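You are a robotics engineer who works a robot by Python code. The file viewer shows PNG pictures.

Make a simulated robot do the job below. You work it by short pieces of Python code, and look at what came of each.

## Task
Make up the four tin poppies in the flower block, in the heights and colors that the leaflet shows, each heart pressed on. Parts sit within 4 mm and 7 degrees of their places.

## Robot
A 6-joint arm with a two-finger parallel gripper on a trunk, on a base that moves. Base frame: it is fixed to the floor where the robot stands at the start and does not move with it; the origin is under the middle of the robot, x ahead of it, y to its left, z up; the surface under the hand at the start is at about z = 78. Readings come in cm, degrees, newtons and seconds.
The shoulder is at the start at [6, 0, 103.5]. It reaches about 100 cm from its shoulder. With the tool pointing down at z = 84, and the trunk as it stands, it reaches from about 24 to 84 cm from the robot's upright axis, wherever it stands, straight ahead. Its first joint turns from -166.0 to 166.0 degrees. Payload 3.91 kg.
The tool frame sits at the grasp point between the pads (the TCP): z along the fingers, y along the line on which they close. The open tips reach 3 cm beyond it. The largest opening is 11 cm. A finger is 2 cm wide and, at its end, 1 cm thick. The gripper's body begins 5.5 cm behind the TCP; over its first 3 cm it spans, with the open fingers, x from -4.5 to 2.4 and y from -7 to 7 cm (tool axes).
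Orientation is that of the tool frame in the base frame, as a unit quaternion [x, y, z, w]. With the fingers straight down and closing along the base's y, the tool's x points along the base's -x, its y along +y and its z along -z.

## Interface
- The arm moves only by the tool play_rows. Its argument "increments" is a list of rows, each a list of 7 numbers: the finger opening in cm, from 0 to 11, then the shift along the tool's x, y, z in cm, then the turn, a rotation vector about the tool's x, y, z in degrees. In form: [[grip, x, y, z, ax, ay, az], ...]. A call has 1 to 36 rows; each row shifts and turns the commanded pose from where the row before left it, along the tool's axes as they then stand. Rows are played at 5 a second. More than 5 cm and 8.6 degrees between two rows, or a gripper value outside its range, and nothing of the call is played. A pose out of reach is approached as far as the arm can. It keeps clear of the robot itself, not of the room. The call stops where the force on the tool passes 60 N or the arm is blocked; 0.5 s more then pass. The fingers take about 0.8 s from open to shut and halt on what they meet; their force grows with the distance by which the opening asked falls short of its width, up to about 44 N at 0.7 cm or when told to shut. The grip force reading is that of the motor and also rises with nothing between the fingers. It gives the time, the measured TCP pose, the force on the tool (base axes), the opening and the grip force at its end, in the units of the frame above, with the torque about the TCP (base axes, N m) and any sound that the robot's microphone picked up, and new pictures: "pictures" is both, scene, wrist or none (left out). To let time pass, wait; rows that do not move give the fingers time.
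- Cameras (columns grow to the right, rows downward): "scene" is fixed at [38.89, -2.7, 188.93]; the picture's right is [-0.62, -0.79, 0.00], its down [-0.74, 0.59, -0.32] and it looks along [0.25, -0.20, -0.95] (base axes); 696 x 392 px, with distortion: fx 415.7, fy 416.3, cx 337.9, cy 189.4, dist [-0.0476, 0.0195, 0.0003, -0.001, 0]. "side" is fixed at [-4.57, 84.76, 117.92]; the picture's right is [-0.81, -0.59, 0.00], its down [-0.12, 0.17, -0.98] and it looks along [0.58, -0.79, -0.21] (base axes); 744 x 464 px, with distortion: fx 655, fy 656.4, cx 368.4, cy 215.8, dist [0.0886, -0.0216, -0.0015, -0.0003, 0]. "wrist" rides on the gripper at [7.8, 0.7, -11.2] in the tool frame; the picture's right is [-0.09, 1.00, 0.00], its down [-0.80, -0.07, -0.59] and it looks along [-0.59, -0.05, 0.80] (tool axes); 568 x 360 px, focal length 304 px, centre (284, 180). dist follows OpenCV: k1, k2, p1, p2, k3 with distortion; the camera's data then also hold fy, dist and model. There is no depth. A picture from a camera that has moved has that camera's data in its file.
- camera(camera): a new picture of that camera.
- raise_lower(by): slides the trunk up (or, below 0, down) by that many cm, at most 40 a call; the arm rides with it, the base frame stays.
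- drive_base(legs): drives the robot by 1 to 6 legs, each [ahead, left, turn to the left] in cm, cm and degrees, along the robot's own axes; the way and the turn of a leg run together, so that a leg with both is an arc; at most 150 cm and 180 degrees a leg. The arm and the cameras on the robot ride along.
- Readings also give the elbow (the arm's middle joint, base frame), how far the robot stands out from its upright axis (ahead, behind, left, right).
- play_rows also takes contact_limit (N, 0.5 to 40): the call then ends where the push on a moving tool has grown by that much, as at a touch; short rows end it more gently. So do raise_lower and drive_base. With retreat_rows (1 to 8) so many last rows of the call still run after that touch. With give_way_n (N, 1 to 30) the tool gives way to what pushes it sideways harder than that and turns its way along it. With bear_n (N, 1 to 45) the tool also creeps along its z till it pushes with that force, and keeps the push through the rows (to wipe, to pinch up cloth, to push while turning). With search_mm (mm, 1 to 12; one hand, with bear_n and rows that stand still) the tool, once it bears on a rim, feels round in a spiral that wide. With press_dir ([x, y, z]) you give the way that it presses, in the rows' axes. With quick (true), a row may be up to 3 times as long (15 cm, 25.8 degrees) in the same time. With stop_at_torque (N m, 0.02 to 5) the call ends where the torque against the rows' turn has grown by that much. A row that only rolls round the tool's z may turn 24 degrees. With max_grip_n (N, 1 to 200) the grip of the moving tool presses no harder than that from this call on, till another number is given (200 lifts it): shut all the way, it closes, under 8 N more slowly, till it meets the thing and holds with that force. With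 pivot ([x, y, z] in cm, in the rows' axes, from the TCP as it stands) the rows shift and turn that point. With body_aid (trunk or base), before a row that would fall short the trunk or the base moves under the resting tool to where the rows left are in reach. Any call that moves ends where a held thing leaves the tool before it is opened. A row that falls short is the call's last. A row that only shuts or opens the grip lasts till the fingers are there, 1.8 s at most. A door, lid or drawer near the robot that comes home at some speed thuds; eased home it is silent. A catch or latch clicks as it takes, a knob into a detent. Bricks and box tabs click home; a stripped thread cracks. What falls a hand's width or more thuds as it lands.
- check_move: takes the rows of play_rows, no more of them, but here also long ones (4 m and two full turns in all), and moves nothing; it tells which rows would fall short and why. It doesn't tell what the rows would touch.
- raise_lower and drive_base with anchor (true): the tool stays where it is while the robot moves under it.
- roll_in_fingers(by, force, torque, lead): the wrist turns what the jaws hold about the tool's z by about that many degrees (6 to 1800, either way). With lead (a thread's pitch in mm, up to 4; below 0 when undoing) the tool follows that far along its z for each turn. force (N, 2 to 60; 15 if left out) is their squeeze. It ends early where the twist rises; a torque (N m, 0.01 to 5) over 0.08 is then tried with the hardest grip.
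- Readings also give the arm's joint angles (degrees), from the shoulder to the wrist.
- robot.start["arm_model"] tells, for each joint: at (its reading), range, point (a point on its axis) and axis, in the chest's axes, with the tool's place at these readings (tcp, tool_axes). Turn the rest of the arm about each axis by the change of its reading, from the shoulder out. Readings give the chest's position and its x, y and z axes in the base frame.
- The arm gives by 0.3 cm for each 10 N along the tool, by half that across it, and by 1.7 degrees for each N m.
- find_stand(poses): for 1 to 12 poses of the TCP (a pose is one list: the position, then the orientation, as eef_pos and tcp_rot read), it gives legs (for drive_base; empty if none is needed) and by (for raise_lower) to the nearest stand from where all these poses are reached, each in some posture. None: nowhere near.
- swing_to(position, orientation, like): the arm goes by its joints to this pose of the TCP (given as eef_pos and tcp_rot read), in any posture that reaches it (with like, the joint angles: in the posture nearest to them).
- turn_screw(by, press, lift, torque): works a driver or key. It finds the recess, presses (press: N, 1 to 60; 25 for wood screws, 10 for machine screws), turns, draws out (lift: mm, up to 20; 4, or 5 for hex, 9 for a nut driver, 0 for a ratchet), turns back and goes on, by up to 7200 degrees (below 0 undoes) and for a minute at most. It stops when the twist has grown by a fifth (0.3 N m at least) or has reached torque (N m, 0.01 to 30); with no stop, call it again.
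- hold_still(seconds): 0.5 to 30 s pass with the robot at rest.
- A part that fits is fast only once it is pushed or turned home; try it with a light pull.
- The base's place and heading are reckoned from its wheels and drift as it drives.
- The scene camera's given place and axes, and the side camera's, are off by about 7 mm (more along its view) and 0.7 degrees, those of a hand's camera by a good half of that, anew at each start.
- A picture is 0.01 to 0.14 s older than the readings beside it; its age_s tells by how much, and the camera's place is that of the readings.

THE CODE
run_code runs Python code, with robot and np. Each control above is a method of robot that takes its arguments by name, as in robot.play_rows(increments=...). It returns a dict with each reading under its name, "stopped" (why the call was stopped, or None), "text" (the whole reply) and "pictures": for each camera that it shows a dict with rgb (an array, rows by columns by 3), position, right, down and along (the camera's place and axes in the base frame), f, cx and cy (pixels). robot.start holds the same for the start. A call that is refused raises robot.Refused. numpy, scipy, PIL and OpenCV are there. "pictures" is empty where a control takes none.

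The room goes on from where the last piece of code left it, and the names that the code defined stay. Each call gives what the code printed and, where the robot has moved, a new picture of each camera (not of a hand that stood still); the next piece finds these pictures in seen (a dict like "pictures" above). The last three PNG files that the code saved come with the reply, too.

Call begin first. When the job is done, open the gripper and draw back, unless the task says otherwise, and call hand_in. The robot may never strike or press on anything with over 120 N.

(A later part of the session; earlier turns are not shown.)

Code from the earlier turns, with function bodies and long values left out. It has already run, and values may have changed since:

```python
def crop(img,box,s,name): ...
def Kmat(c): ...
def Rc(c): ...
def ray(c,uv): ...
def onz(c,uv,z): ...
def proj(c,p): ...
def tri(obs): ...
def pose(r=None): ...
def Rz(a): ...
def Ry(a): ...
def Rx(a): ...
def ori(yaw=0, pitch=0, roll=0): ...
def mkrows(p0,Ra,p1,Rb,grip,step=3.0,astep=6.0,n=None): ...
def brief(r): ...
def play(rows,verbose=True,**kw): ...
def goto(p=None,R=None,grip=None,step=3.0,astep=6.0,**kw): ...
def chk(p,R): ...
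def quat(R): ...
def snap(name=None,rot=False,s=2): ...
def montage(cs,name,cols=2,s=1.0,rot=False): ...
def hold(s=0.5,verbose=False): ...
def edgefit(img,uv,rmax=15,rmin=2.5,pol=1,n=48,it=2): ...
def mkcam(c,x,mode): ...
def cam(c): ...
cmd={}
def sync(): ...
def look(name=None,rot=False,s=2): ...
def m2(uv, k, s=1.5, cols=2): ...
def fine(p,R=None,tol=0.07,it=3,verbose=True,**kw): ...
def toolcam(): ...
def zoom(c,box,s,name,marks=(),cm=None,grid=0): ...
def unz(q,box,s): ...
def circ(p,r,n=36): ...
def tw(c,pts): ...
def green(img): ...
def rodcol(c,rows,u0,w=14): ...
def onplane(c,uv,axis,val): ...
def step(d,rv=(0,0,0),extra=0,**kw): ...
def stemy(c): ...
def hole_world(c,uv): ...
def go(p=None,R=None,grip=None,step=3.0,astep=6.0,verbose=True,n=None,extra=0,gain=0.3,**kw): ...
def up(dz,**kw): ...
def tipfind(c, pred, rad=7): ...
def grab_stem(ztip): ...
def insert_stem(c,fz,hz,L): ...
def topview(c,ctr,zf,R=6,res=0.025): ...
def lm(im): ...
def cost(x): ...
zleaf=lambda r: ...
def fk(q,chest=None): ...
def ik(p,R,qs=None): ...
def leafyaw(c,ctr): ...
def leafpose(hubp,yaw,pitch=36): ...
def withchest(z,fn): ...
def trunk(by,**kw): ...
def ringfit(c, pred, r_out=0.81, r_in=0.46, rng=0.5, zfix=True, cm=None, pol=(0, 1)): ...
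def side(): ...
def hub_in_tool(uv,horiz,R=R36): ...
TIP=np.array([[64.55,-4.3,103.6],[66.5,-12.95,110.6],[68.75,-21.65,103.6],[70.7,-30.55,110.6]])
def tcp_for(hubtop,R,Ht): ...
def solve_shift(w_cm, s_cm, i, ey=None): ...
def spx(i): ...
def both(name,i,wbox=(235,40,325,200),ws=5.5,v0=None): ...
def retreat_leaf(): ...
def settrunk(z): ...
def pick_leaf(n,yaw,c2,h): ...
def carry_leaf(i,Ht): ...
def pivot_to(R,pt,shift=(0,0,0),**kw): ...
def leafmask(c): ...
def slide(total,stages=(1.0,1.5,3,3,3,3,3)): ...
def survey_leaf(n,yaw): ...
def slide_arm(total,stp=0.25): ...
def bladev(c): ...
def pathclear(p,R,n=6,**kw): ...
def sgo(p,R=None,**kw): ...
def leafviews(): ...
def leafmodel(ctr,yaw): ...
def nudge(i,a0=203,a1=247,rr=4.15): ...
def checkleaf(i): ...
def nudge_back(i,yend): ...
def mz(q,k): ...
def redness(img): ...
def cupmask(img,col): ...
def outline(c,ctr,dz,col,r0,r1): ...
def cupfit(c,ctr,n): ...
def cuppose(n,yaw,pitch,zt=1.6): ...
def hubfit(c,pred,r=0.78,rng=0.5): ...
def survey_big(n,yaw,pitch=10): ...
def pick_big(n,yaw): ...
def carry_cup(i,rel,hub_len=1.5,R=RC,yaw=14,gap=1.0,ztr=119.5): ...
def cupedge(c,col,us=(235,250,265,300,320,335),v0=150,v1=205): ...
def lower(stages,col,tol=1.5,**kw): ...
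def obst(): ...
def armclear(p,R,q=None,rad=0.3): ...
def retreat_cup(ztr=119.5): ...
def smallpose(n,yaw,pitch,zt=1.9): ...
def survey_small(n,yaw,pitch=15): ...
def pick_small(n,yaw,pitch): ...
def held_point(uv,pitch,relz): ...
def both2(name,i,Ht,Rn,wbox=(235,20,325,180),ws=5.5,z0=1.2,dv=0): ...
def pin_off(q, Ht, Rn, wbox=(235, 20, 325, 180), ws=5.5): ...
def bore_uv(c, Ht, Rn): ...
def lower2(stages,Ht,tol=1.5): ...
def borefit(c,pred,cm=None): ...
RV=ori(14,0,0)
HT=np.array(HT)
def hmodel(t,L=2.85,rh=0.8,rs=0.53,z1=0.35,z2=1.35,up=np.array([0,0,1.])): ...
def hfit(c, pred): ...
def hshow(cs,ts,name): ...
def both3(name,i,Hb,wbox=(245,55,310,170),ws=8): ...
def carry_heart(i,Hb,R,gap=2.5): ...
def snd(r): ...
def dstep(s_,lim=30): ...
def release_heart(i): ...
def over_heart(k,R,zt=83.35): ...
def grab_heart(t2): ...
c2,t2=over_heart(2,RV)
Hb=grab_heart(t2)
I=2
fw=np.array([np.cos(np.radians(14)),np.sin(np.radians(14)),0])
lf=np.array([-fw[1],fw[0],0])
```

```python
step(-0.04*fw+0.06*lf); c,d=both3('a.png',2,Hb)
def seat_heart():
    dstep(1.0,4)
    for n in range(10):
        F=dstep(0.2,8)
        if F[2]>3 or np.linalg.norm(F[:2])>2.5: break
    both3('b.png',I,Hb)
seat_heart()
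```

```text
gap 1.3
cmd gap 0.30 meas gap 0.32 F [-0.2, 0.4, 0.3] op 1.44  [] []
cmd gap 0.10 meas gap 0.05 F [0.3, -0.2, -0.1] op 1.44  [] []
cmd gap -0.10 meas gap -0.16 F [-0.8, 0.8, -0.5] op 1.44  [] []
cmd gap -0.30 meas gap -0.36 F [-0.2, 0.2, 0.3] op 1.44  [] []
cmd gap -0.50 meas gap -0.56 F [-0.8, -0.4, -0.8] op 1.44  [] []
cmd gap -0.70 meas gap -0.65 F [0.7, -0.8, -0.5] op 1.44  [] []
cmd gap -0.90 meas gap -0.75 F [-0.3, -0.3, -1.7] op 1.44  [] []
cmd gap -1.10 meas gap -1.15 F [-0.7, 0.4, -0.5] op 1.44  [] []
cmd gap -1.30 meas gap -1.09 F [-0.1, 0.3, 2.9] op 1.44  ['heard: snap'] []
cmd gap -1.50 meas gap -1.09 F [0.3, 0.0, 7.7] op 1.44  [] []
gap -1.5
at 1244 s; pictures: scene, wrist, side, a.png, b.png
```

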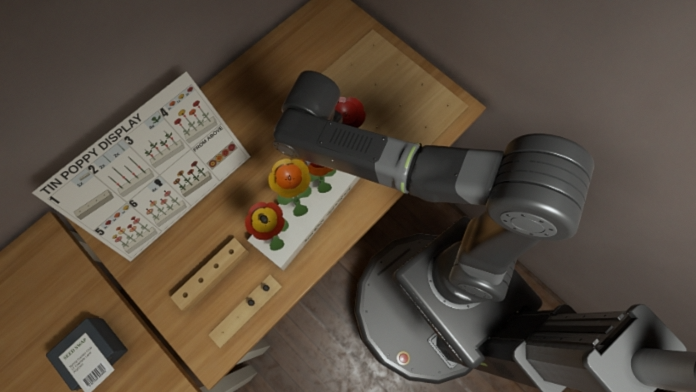

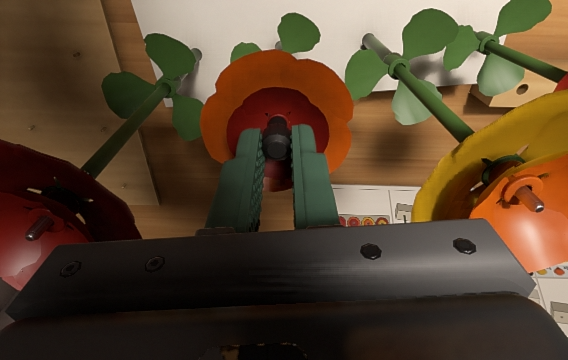

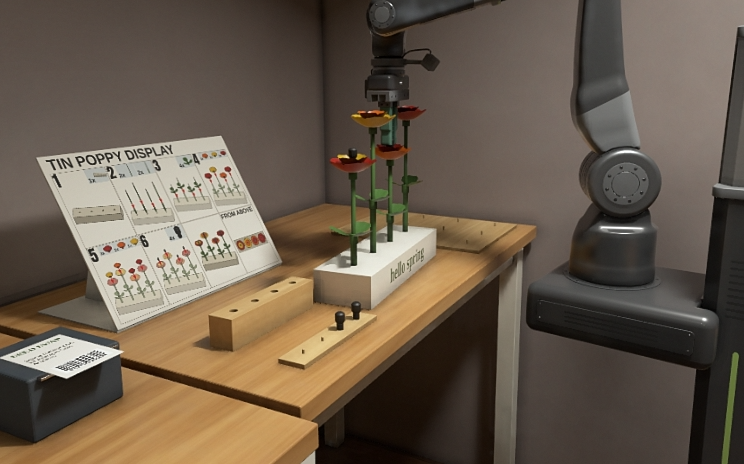

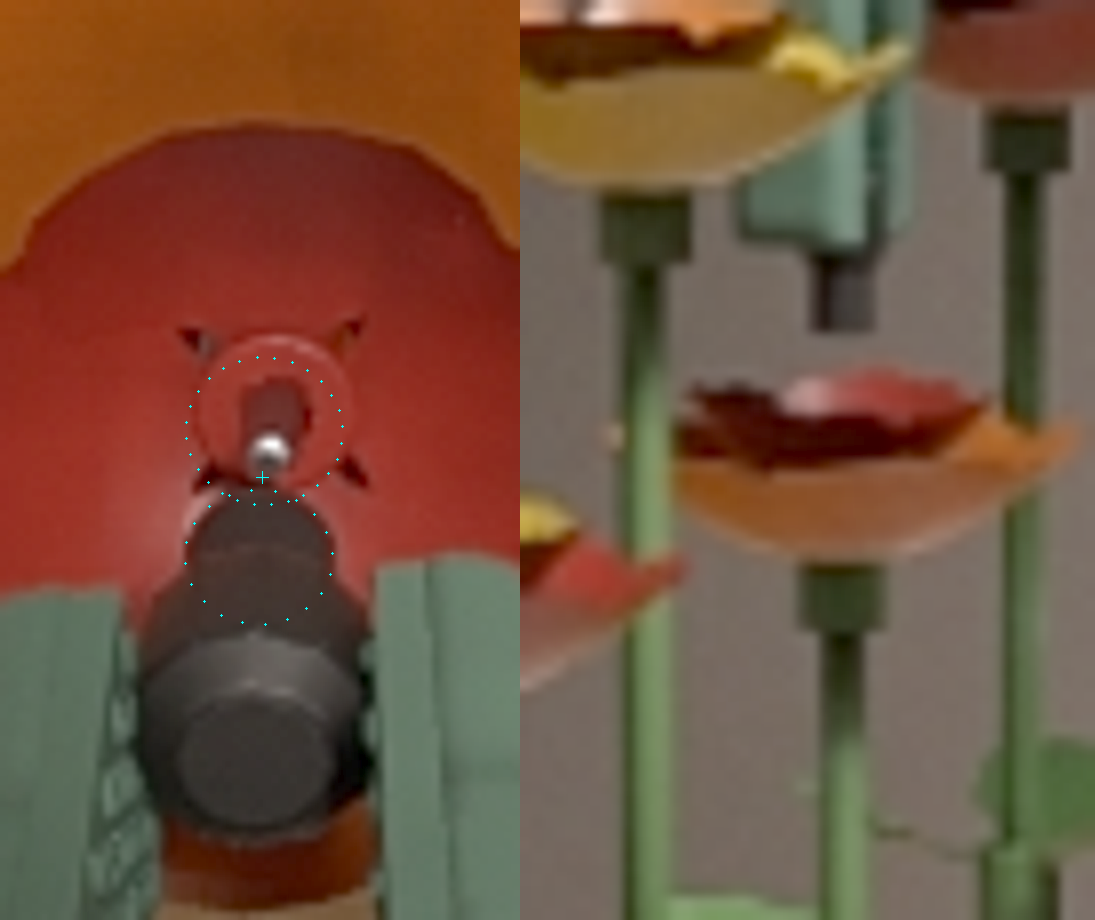

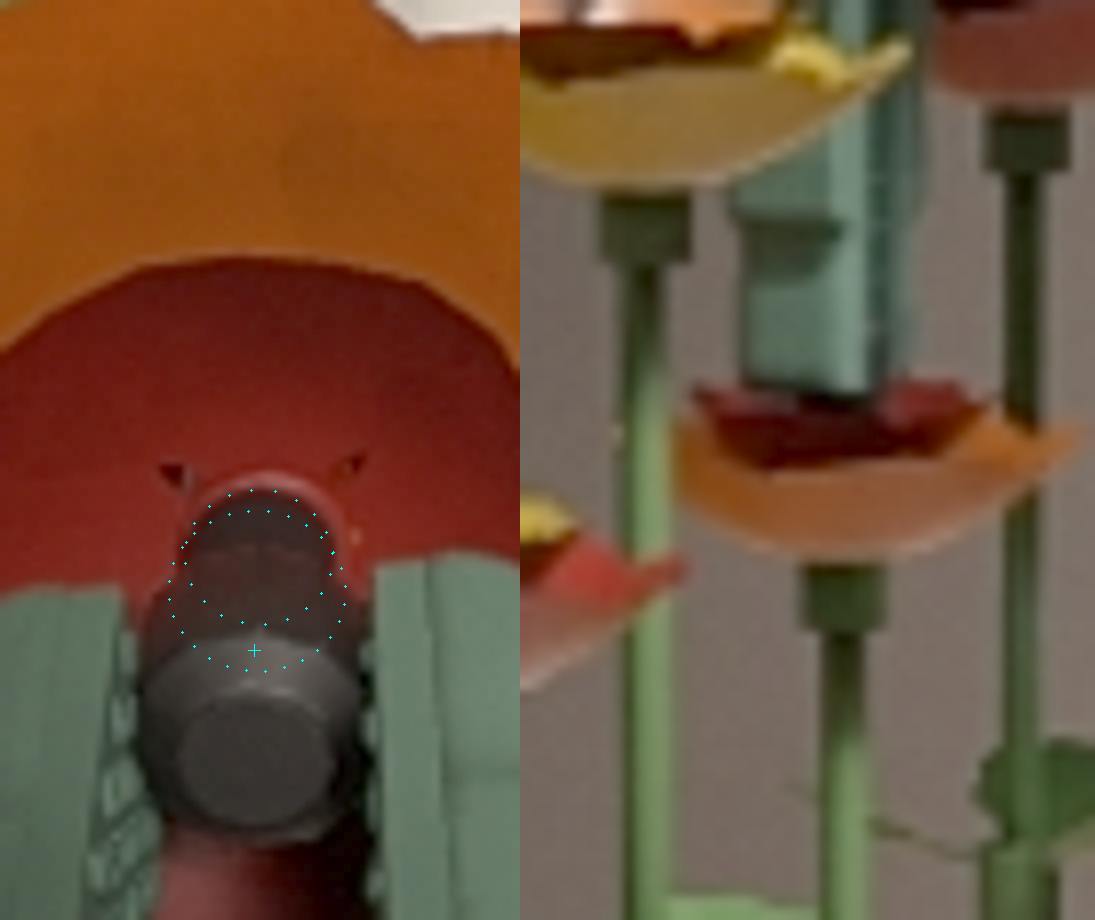

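```python
def press_and_test():
    for n in range(5):
        F=dstep(0.12,15)
        if F[2]>10.5: break
    c0,d0=both3('a.png',I,Hb)
    dstep(-0.6,6); dstep(-0.35,6)
    c1,d1=both3('b.png',I,Hb)
    dstep(0.2,8)
    for n in range(6):
        F=dstep(0.15,8)
        if F[2]>2.5: break
    c2,d2=both3('c.png',I,Hb)
press_and_test()
```

```text
cmd gap -1.62 meas gap -1.17 F [-0.1, 0.3, 10.8] op 1.44  [] []
gap -1.62
cmd gap -1.02 meas gap -0.98 F [0.9, 0.7, -1.0] op 1.44  [] []
cmd gap -0.67 meas gap -0.67 F [-0.8, -0.6, 0.1] op 1.44  [] []
gap -0.67
cmd gap -0.87 meas gap -0.88 F [0.3, 0.7, -0.7] op 1.44  [] []
cmd gap -1.02 meas gap -1.03 F [-0.3, -0.2, -0.6] op 1.44  [] []
cmd gap -1.17 meas gap -1.28 F [0.2, -0.9, -1.3] op 1.44  [] []
cmd gap -1.32 meas gap -1.28 F [-0.2, 0.1, 3.7] op 1.44  [] []
gap -1.32
at 1254 s; pictures: scene, wrist, side, a.png, b.png, c.png
```

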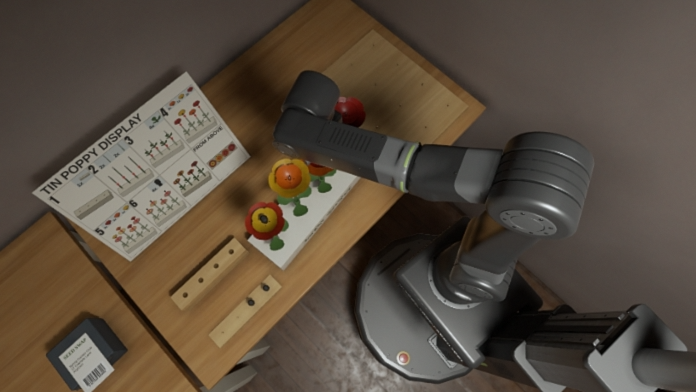

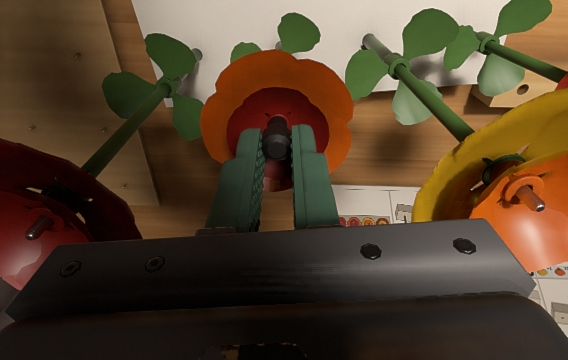

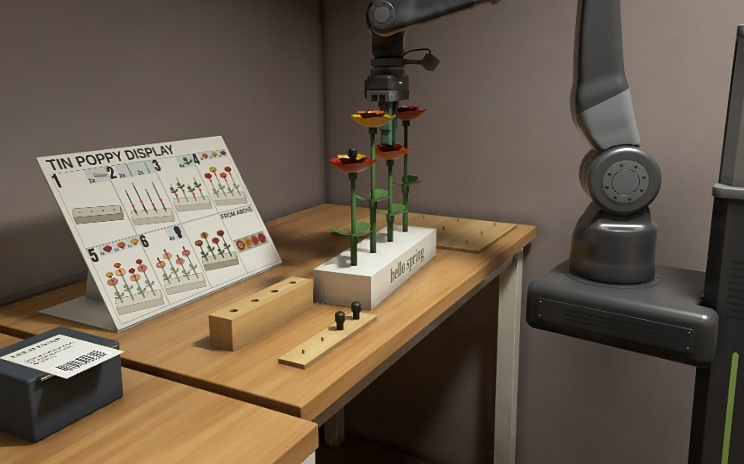

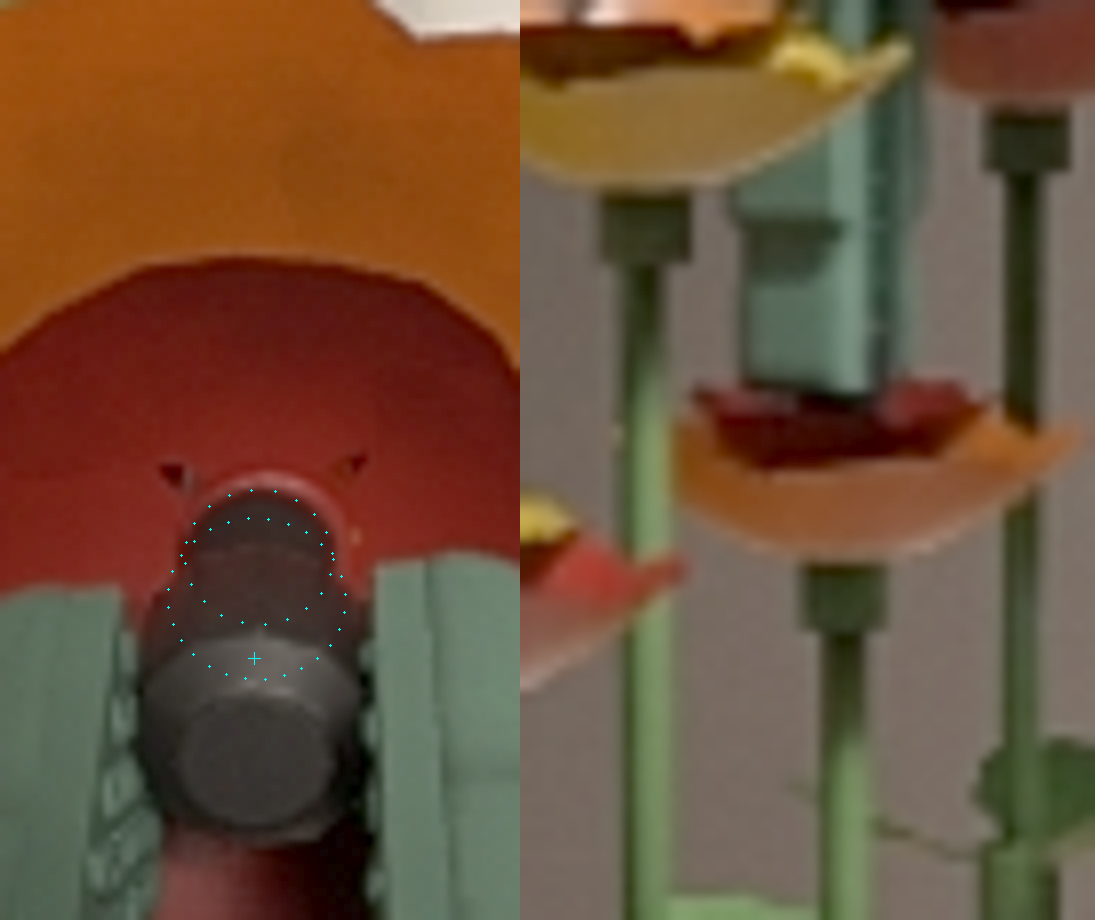

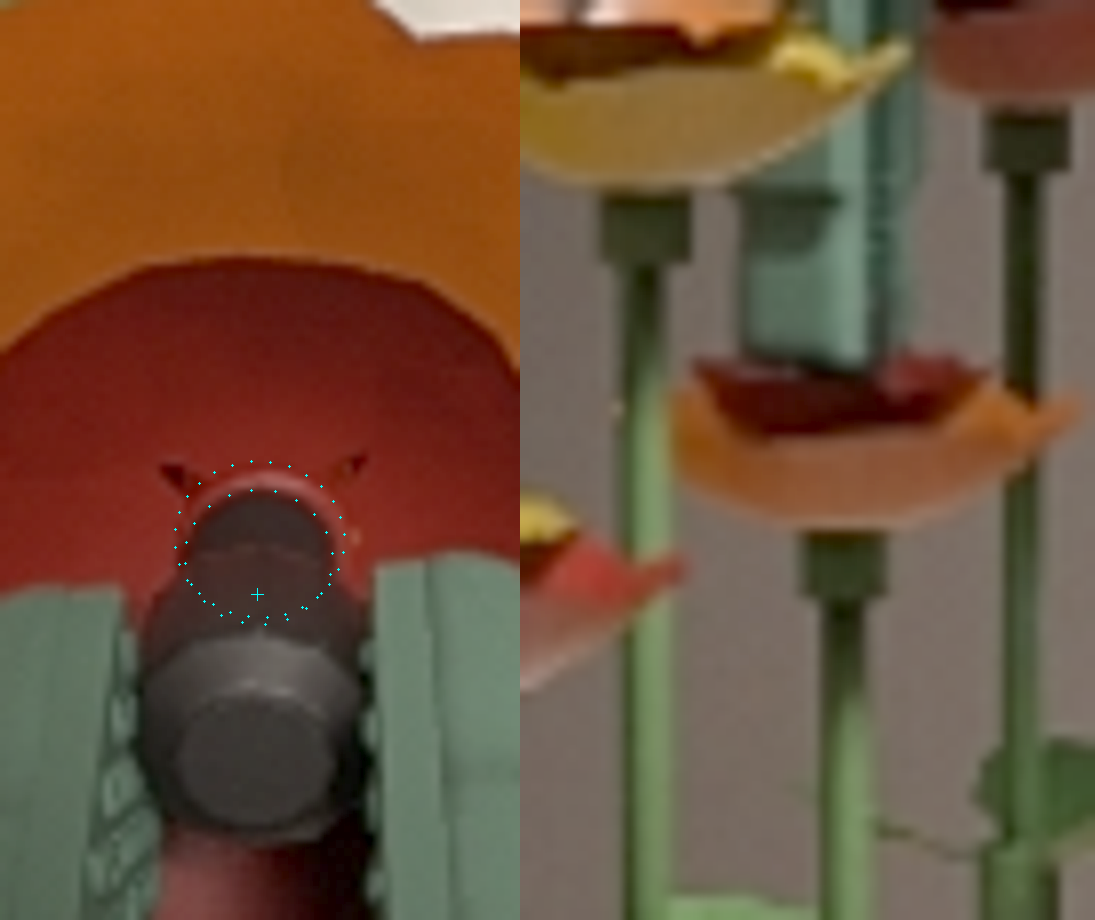

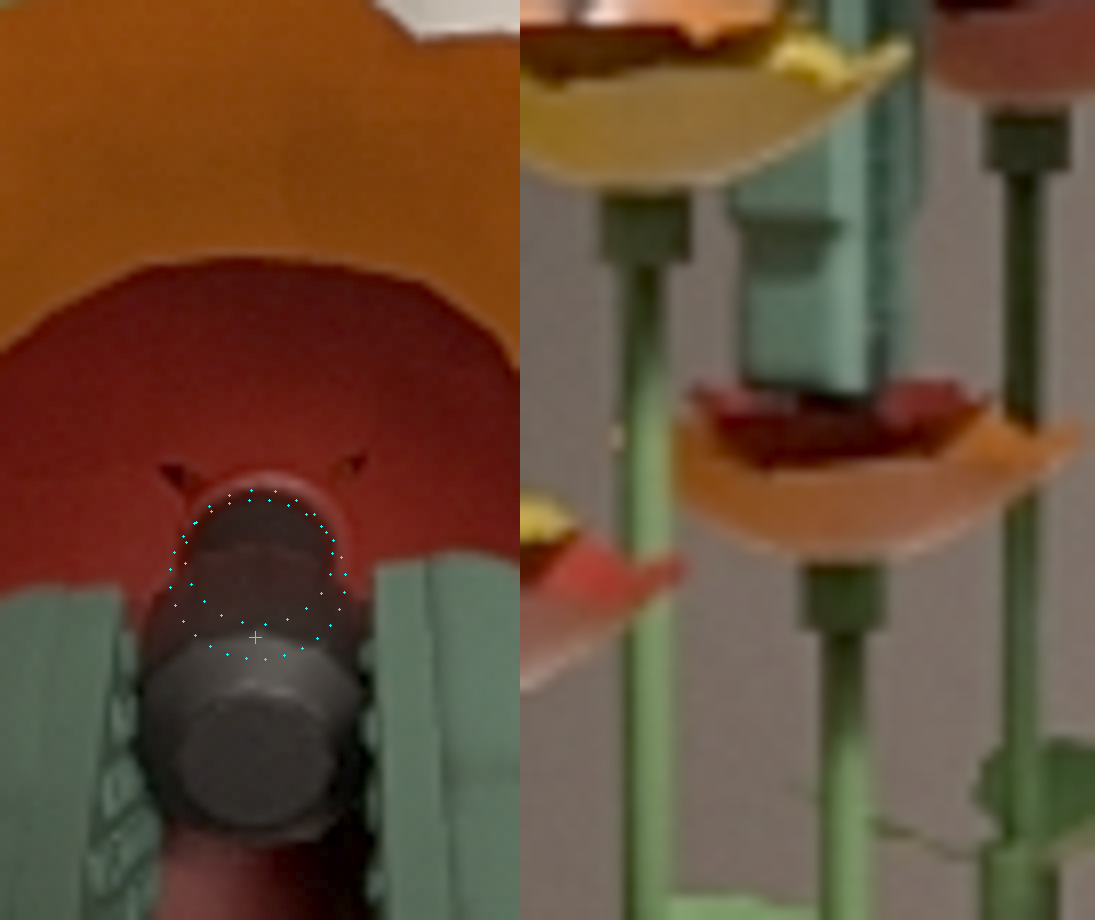

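```python
def release_heart(i):
    dstep(-0.14,5); go(grip=2.0,extra=4); both3('a.png',i,Hb); up(3,step=0.5,contact_limit=4); both3('b.png',i,Hb)
release_heart(2); trunk(3.5); sgo([*cmd['p'][:2],118.5])
for k in (1,0):
    for yaw in (14,-10,-30,-45):
        print(k,yaw,[min(armclear([HT[k][0]+.25,HT[k][1],z],ori(yaw,0,0))[2][n] for z in (83.3,86,89,92,96)) for n in ('fore','wr','w2','body','back','cam')],armclear([HT[k][0]+.25,HT[k][1],83.3],ori(yaw,0,0))[:2])
```

```text
cmd gap -1.18 meas gap -1.23 F [0.2, -0.6, 0.7] op 1.44  [] []
t1256 p [ 69.2  -21.65 106.73] err [ 0.28 -0.06 -0.05] [-0.01  0.11  0.01] F [-1.1 -0.1  0. ] op 2.03 0.0  
gap -1.18
t1259 p [ 69.08 -21.67 109.76] err [ 0.16 -0.08 -0.02] [-0.01  0.11  0.01] F [ 0.2 -0.1 -0.3] op 2.03 0.1  
gap 1.82
trunk 3.5 p [ 69.22 -21.6  113.25] err [ 0.25  0.01 -0.02] F [0.5, 0.6, -0.1] chest [23.14, -35.35, 102.39] 
t1261 p [ 69.06 -21.8  118.59] err [ 0.09 -0.19  0.09] [-0.01  0.11  0.01] F [ 0.7 -0.7 -0.9] op 2.03 0.1  
1 14 [11.9, 7.1, 7.6, 4.3, 5.4, 11.2] (array([-66.,  52.,   0.,  83.,   0.,  45.,  52.]), np.float64(0.0))
1 -10 [11.9, 7.1, 7.6, 3.8, 4.1, 12.7] (array([-66.,  52.,   0.,  83.,   0.,  45.,  76.]), np.float64(0.0))
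1 -30 [11.9, 7.1, 7.6, 5.2, 4.9, 13.9] (array([-66.,  52.,   0.,  83.,   0.,  45.,  96.]), np.float64(0.0))
1 -45 [11.9, 7.1, 7.6, 6.8, 6.3, 14.6] (array([-66.,  52.,   0.,  83.,   0.,  45., 111.]), np.float64(0.0))
0 14 [8.6, 2.6, 3.1, -0.3, 0.4, 7.4] (array([-63.,  49.,   0.,  90.,   0.,  41.,  49.]), np.float64(0.0))
0 -10 [8.6, 2.6, 3.1, 0.1, 0.2, 8.9] (array([-63.,  49.,   0.,  90.,   0.,  41.,  73.]), np.float64(0.0))
0 -30 [8.6, 2.6, 3.1, 2.0, 1.5, 9.8] (array([-63.,  49.,   0.,  90.,   0.,  41.,  93.]), np.float64(0.0))
0 -45 [8.6, 2.6, 3.1, 2.8, 2.3, 10.4] (array([-63.,  49.,   0.,  90.,   0.,  41., 108.]), np.float64(0.0))
at 1261 s; pictures: scene, wrist, side, a.png, b.png
```

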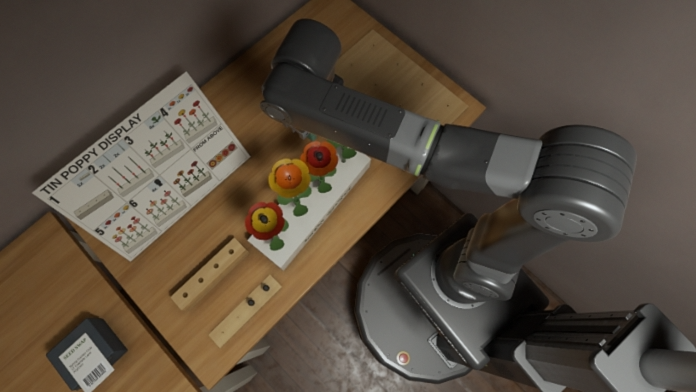

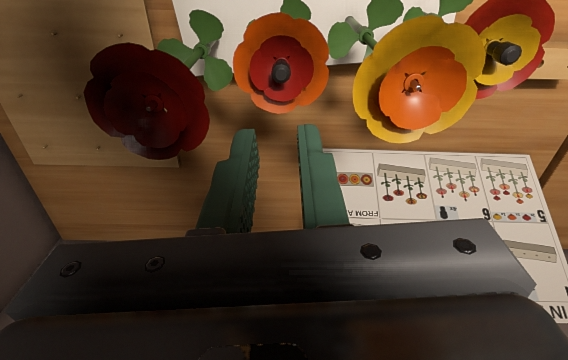

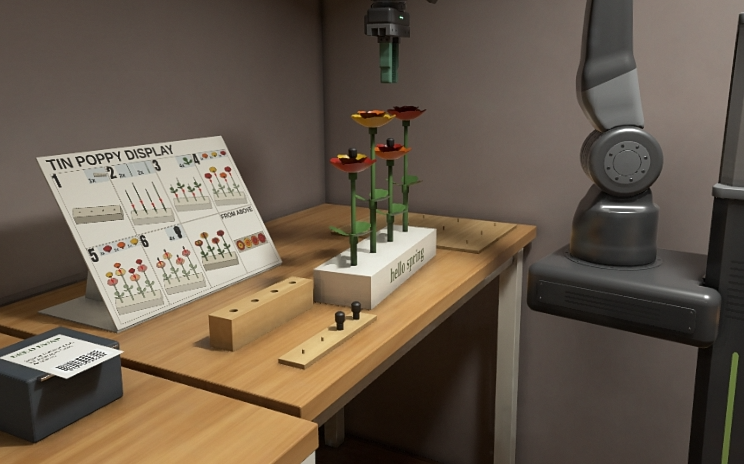

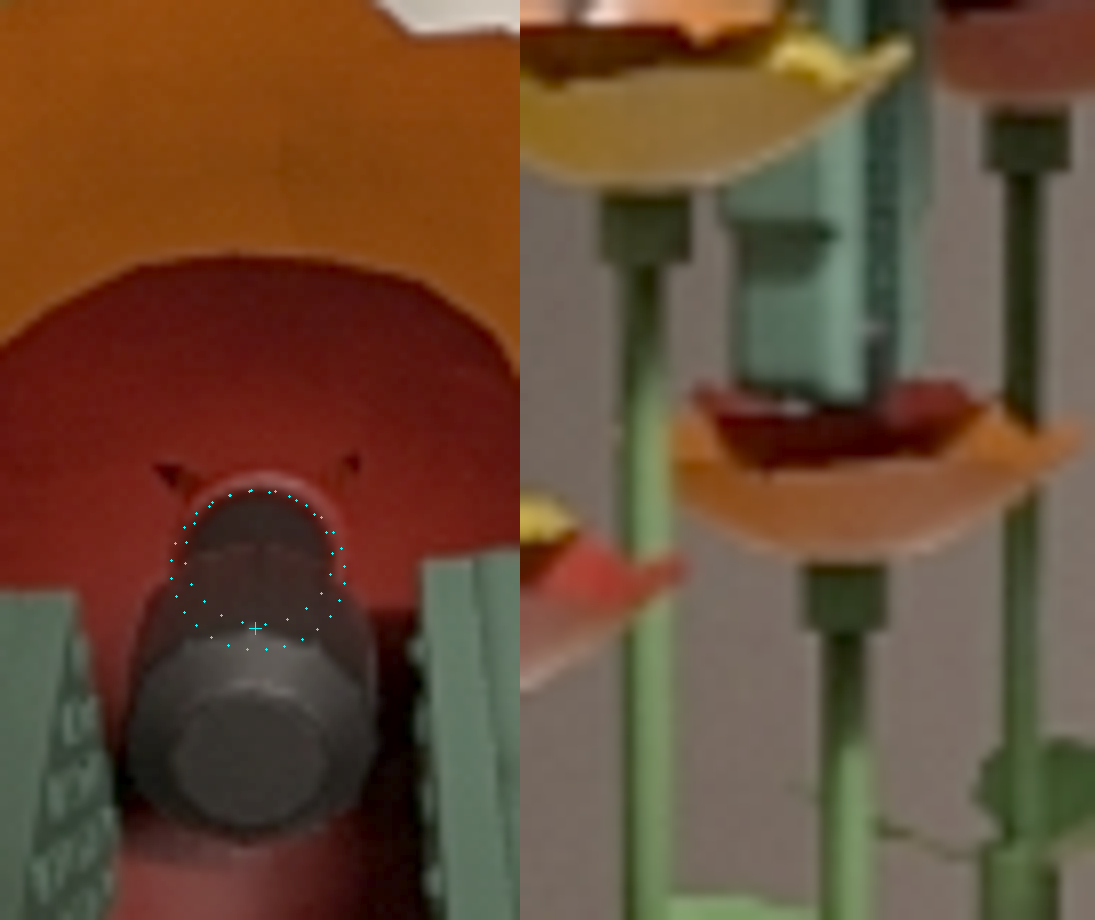

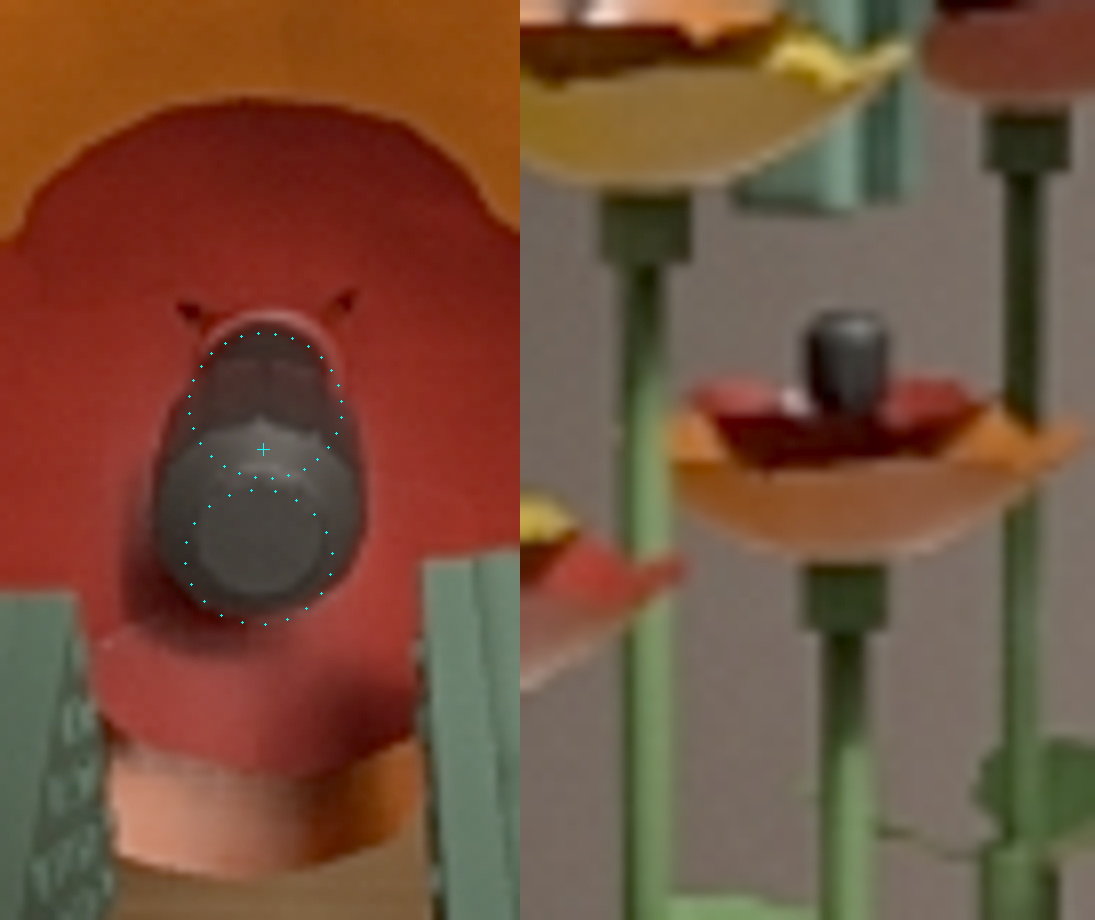

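```python
c2,t2=over_heart(1,RV)
```

```text
t1264 p [ 55.    11.92 118.58] err [ 0.   -0.08  0.05] [-0.23 -0.03  0.01] F [-0.4 -0.3 -0.2] op 3.03 0.1  
t1266 p [54.76 10.14 96.98] err [-0.21 -0.04 -0.02] [-0.13  0.1   0.01] F [0.8 0.  0.3] op 3.03 0.0  
t1267 p [56.56 10.03 87.94] err [ 0.09 -0.15 -0.06] [-0.13  0.1   0.01] F [ 0.5  0.8 -0.8] op 3.03 0.2  
t1268 p [56.41 10.16 85.53] err [-0.06 -0.02  0.23] [-0.13  0.1   0.01] F [1.  0.  0.8] op 3.03 0.0  
[56.33 10.21 81.58] 0.9960761 [0.05 0.07 3.96]
[0.11 0.07 3.74]
t1271 p [56.31 10.34 83.53] err [-0.07  0.12  0.18] [-0.13  0.1   0.01] F [-0.4  0.2 -0.1] op 3.03 0.1  
[56.38 10.27 81.58] [-0.07 -0.09  1.94]
at 1272 s; pictures: scene, wrist, side, a.png
```

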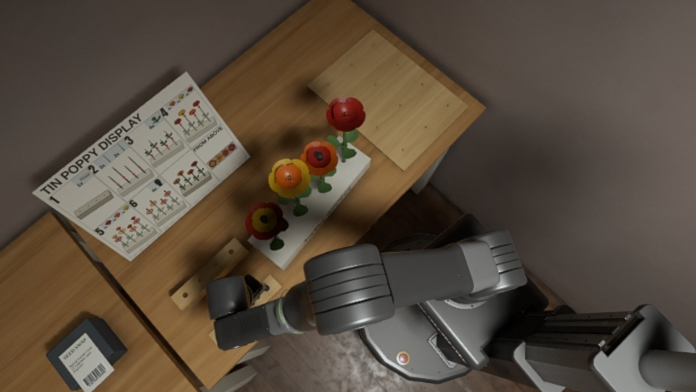

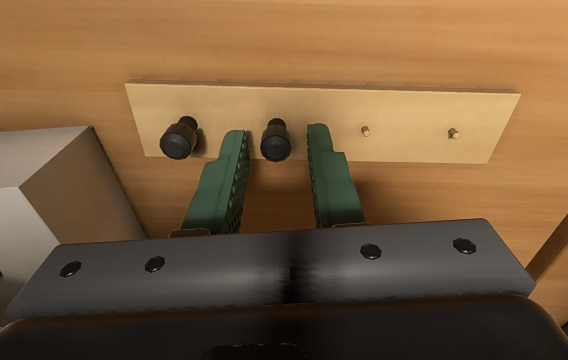

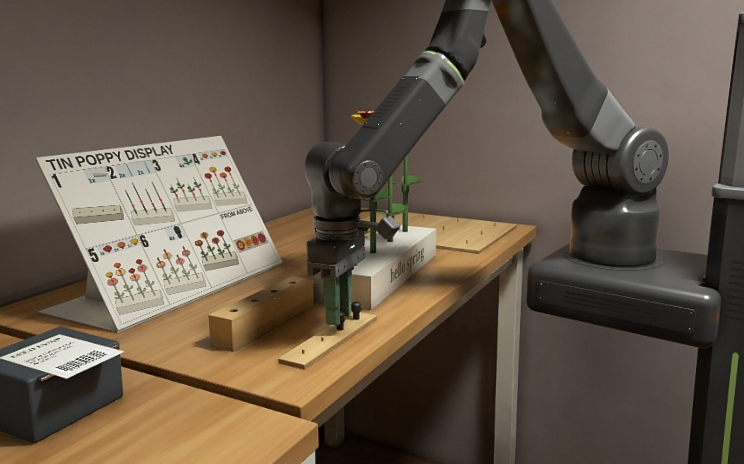

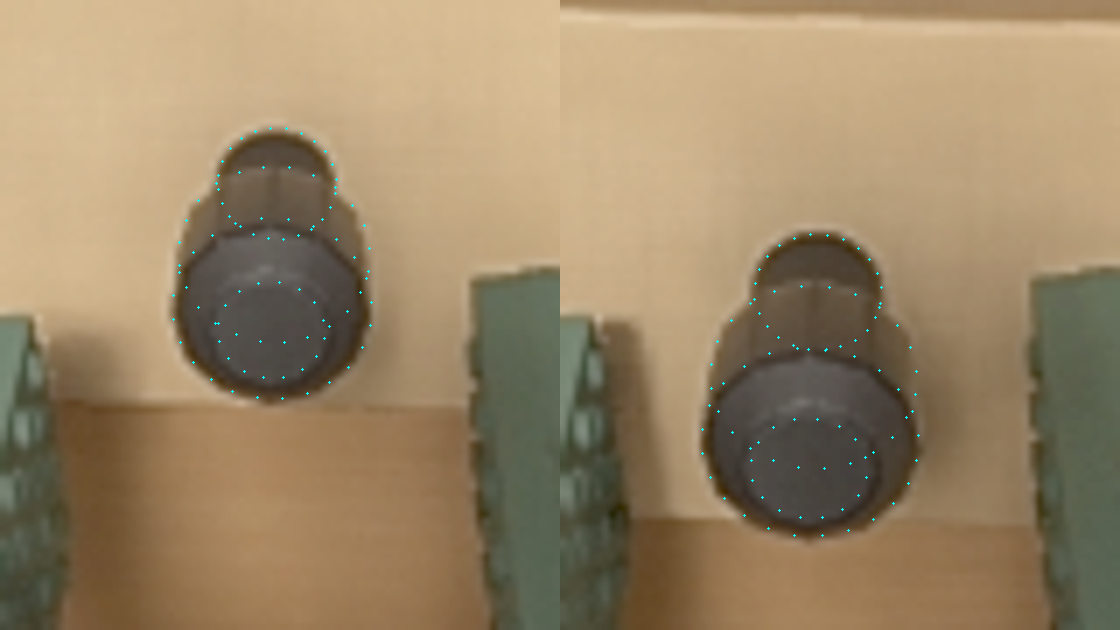

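```python
trunk(-0.1,contact_limit=3)
Hb=grab_heart(t2); Hb[1]=-0.03; print(Hb); I=3
sgo([*cmd['p'][:2],92]); sgo([55,12,100]); trunk(4)
def carry_heart(i,Hb,R,gap=2.5):
    z=max(TIP[i][2]+Hb[2]+gap+2,119.5)
    sgo([55,12,z],R)
    tgt=TIP[i]+[0,0,gap]-R@Hb
    sgo([tgt[0],tgt[1],z],R); print(armclear(tgt-[0,0,gap+1],R)); sgo(tgt,R,step=2)
carry_heart(3,Hb,RV); c,d=both3('b.png',3,Hb)
```

```text
trunk -0.1 p [56.25 10.32 83.38] err [-0.11  0.06  0.08] F [-0.9, -0.4, -0.2] chest [23.08, -35.13, 102.35] 
t1275 p [56.26 10.33 83.37] err [-0.1   0.07  0.07] [-0.11 -0.01  0.01] F [ 1.1 -0.3  2.4] op 1.48 12.7  
[ 0.   -0.03  1.79]
t1277 p [56.27 10.35 84.79] err [-0.09  0.09 -0.01] [-0.11 -0.01  0.01] F [ 0.3  0.7 -1. ] op 1.48 12.4  
t1278 p [56.17 10.27 87.16] err [-0.19  0.01 -0.14] [-0.11 -0.01  0.01] F [-0.3  0.2 -0.1] op 1.48 12.4  
t1279 p [56.16 10.25 87.19] err [-0.14 -0.01 -0.07] [-0.23 -0.03  0.01] F [ 0.  -0.9 -0.3] op 1.43 38.0  
[ 0.02 -0.03  1.79]
[ 0.02 -0.03  4.64]
t1280 p [56.26 10.27 92.06] err [-0.04  0.01  0.06] [-0.23 -0.03  0.01] F [ 0.7 -0.7  0.4] op 1.43 38.1  
t1282 p [ 55.02  11.92 100.1 ] err [ 0.02 -0.08  0.1 ] [-0.23 -0.03  0.01] F [0.5 0.4 0.1] op 1.43 38.4  
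trunk 4 p [ 55.05  11.94 104.01] err [ 0.04 -0.04 -0.02] F [-0.8, 0.6, 0.3] chest [23.15, -35.1, 106.3] 
t1284 p [ 55.    11.78 119.6 ] err [ 0.   -0.22  0.1 ] [-0.34 -0.04  0.01] F [-0.1 -0.1  0.1] op 1.43 37.9  
t1288 p [ 71.19 -31.05 119.54] err [ 0.26 -0.28  0.04] [ 0.    0.   -0.11] F [-0.5  0.1 -0.2] op 1.43 37.7  
(array([-15.,  18.,   0.,  88.,   0.,  75.,   1.]), np.float64(0.0), {'fore': 18.6, 'wr': 18.3, 'w2': 12.0, 'body': 8.3, 'back': 11.3, 'cam': 12.3})
t1289 p [ 71.08 -30.71 117.3 ] err [ 0.15  0.06 -0.14] [-0.01  0.11 -0.11] F [ 0.  -0.7 -0.9] op 1.43 37.9  
gap 2.46
at 1290 s; pictures: scene, wrist, side, a.png, b.png
```

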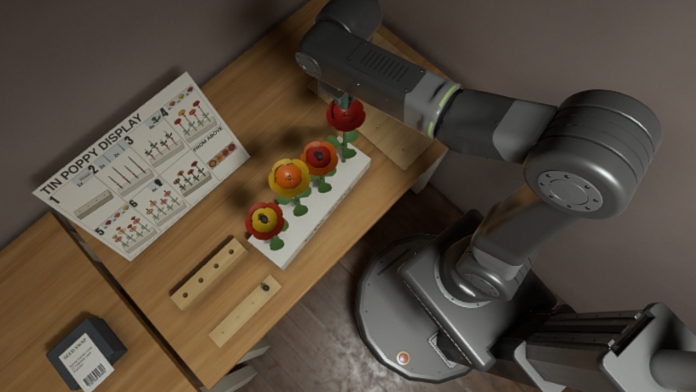

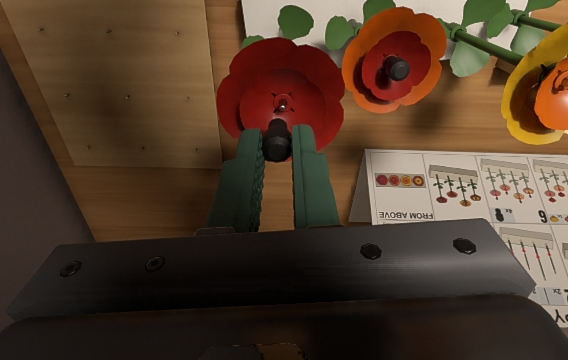

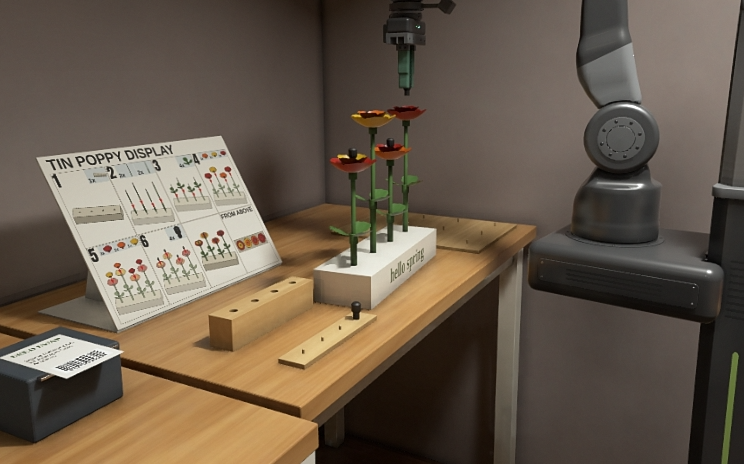

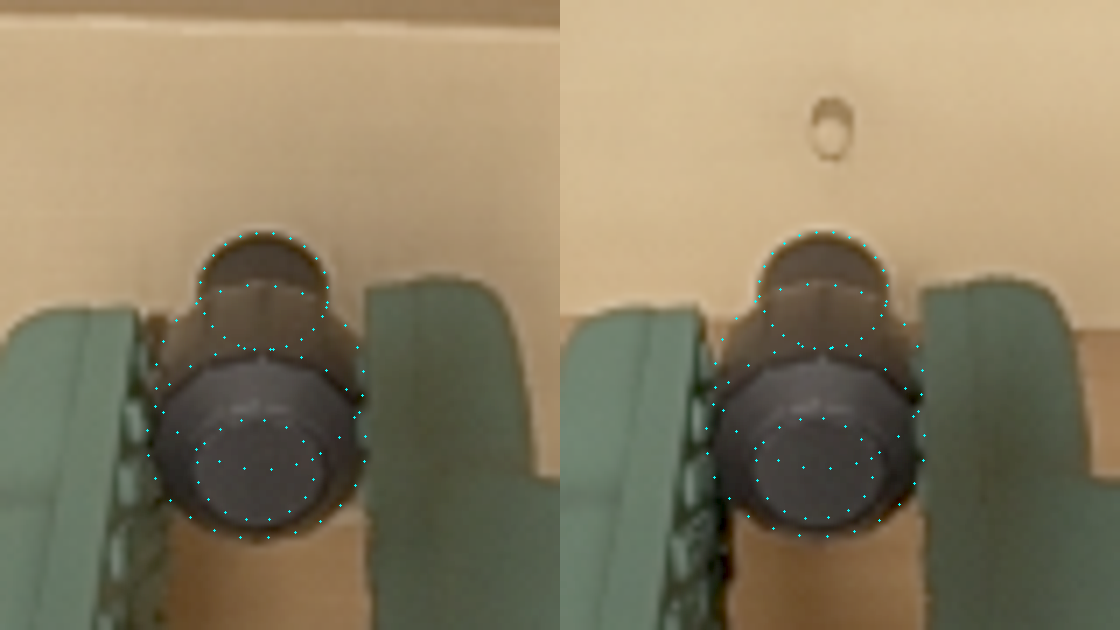

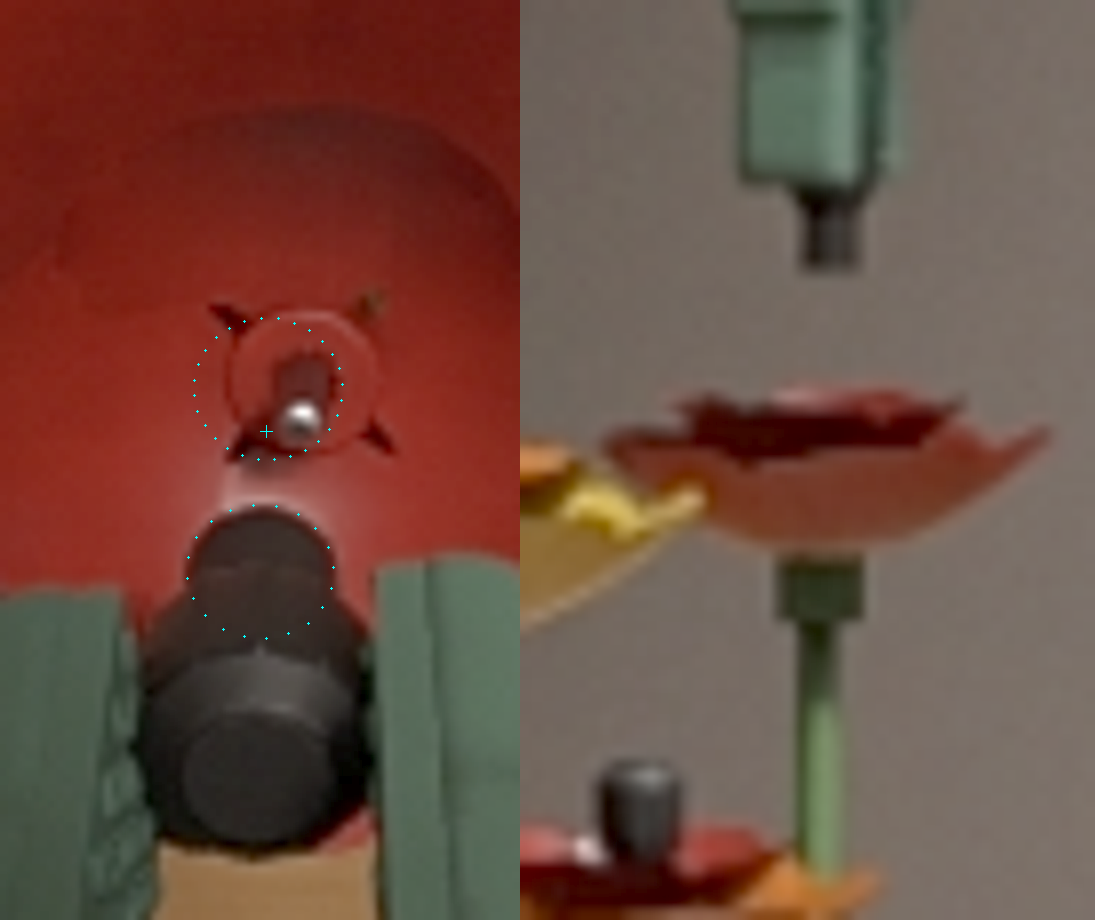

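```python
step(0.03*fw+0.28*lf); trunk(-1.15,contact_limit=3); c,d=both3('a.png',3,Hb)
```

```text
trunk -1.15 p [ 71.01 -30.34 116.26] err [0.08 0.13 0.01] F [-0.6, -0.4, -0.6] chest [22.97, -35.28, 105.32] 
gap 1.31
at 1292 s; pictures: scene, wrist, side, a.png
```

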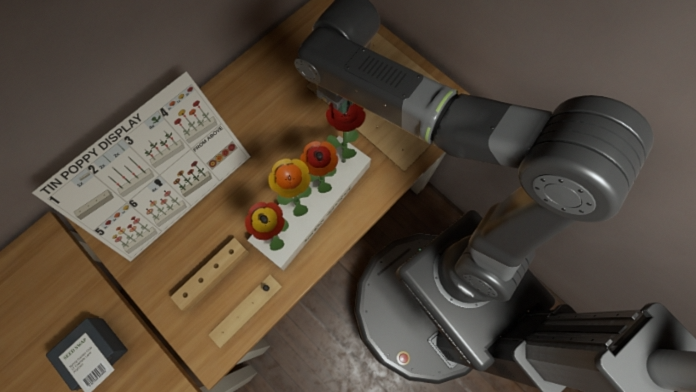

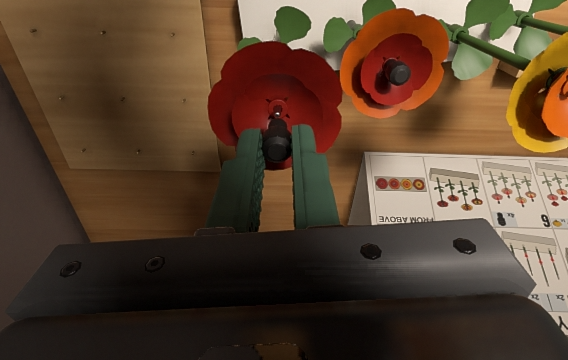

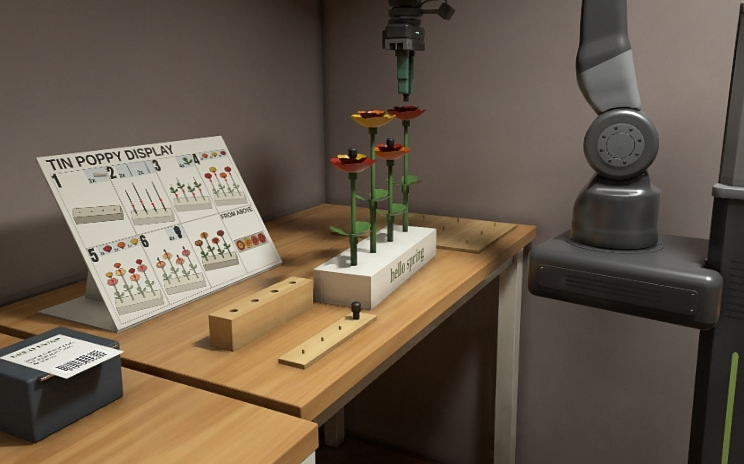

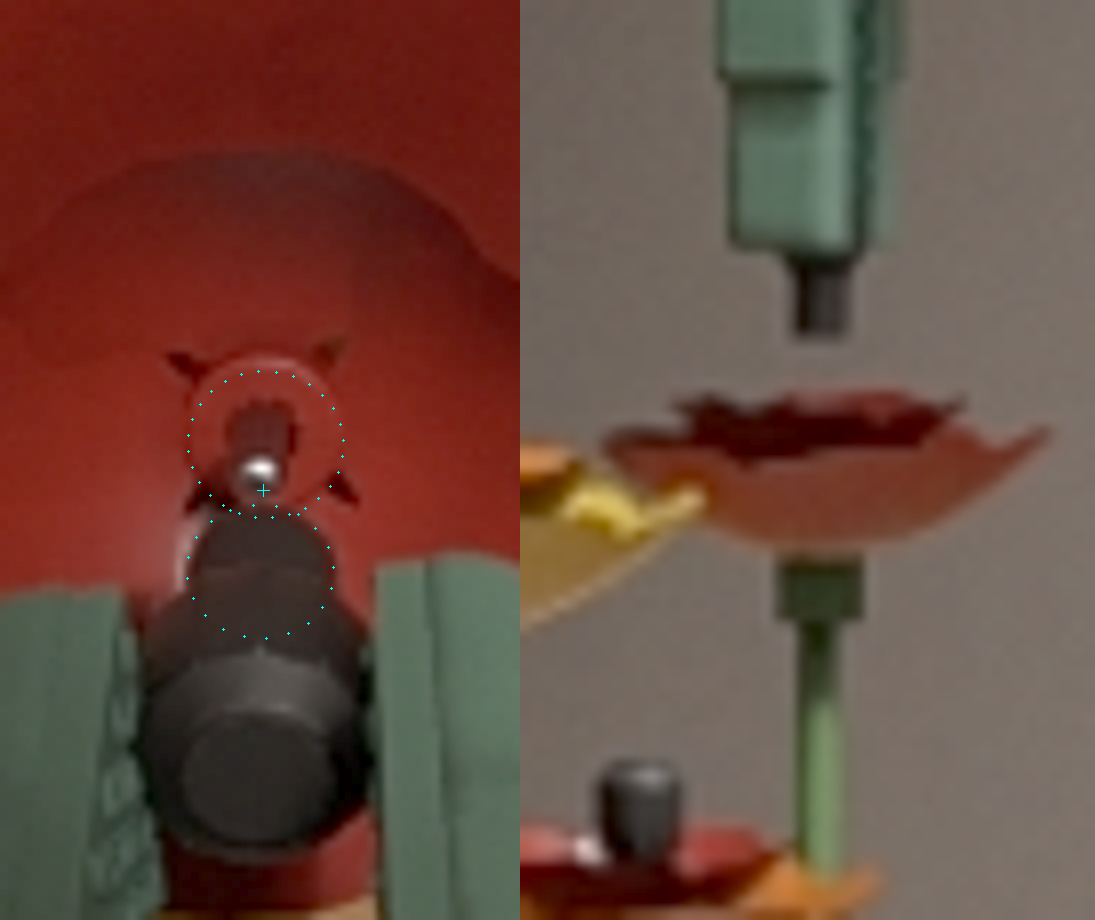

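```python
seat_heart()
```

```text
cmd gap 0.31 meas gap 0.27 F [-0.2, -0.1, -0.1] op 1.43  [] []
cmd gap 0.11 meas gap 0.09 F [-0.5, -0.3, 0.1] op 1.43  [] []
cmd gap -0.09 meas gap 0.04 F [0.0, -0.6, 0.1] op 1.43  [] []
cmd gap -0.29 meas gap -0.26 F [-0.7, -0.6, -0.1] op 1.43  [] []
cmd gap -0.49 meas gap -0.48 F [0.8, -0.8, -0.6] op 1.43  [] []
cmd gap -0.69 meas gap -0.76 F [-0.4, -0.5, 0.3] op 1.43  [] []
cmd gap -0.89 meas gap -0.78 F [-0.4, -0.4, 0.6] op 1.43  [] []
cmd gap -1.09 meas gap -1.11 F [0.1, 0.1, 0.2] op 1.43  [] []
cmd gap -1.29 meas gap -1.29 F [-0.5, -0.3, 1.4] op 1.43  ['heard: snap'] []
cmd gap -1.49 meas gap -1.30 F [-0.3, 0.8, 9.8] op 1.43  [] []
gap -1.49
at 1306 s; pictures: scene, wrist, side, b.png
```

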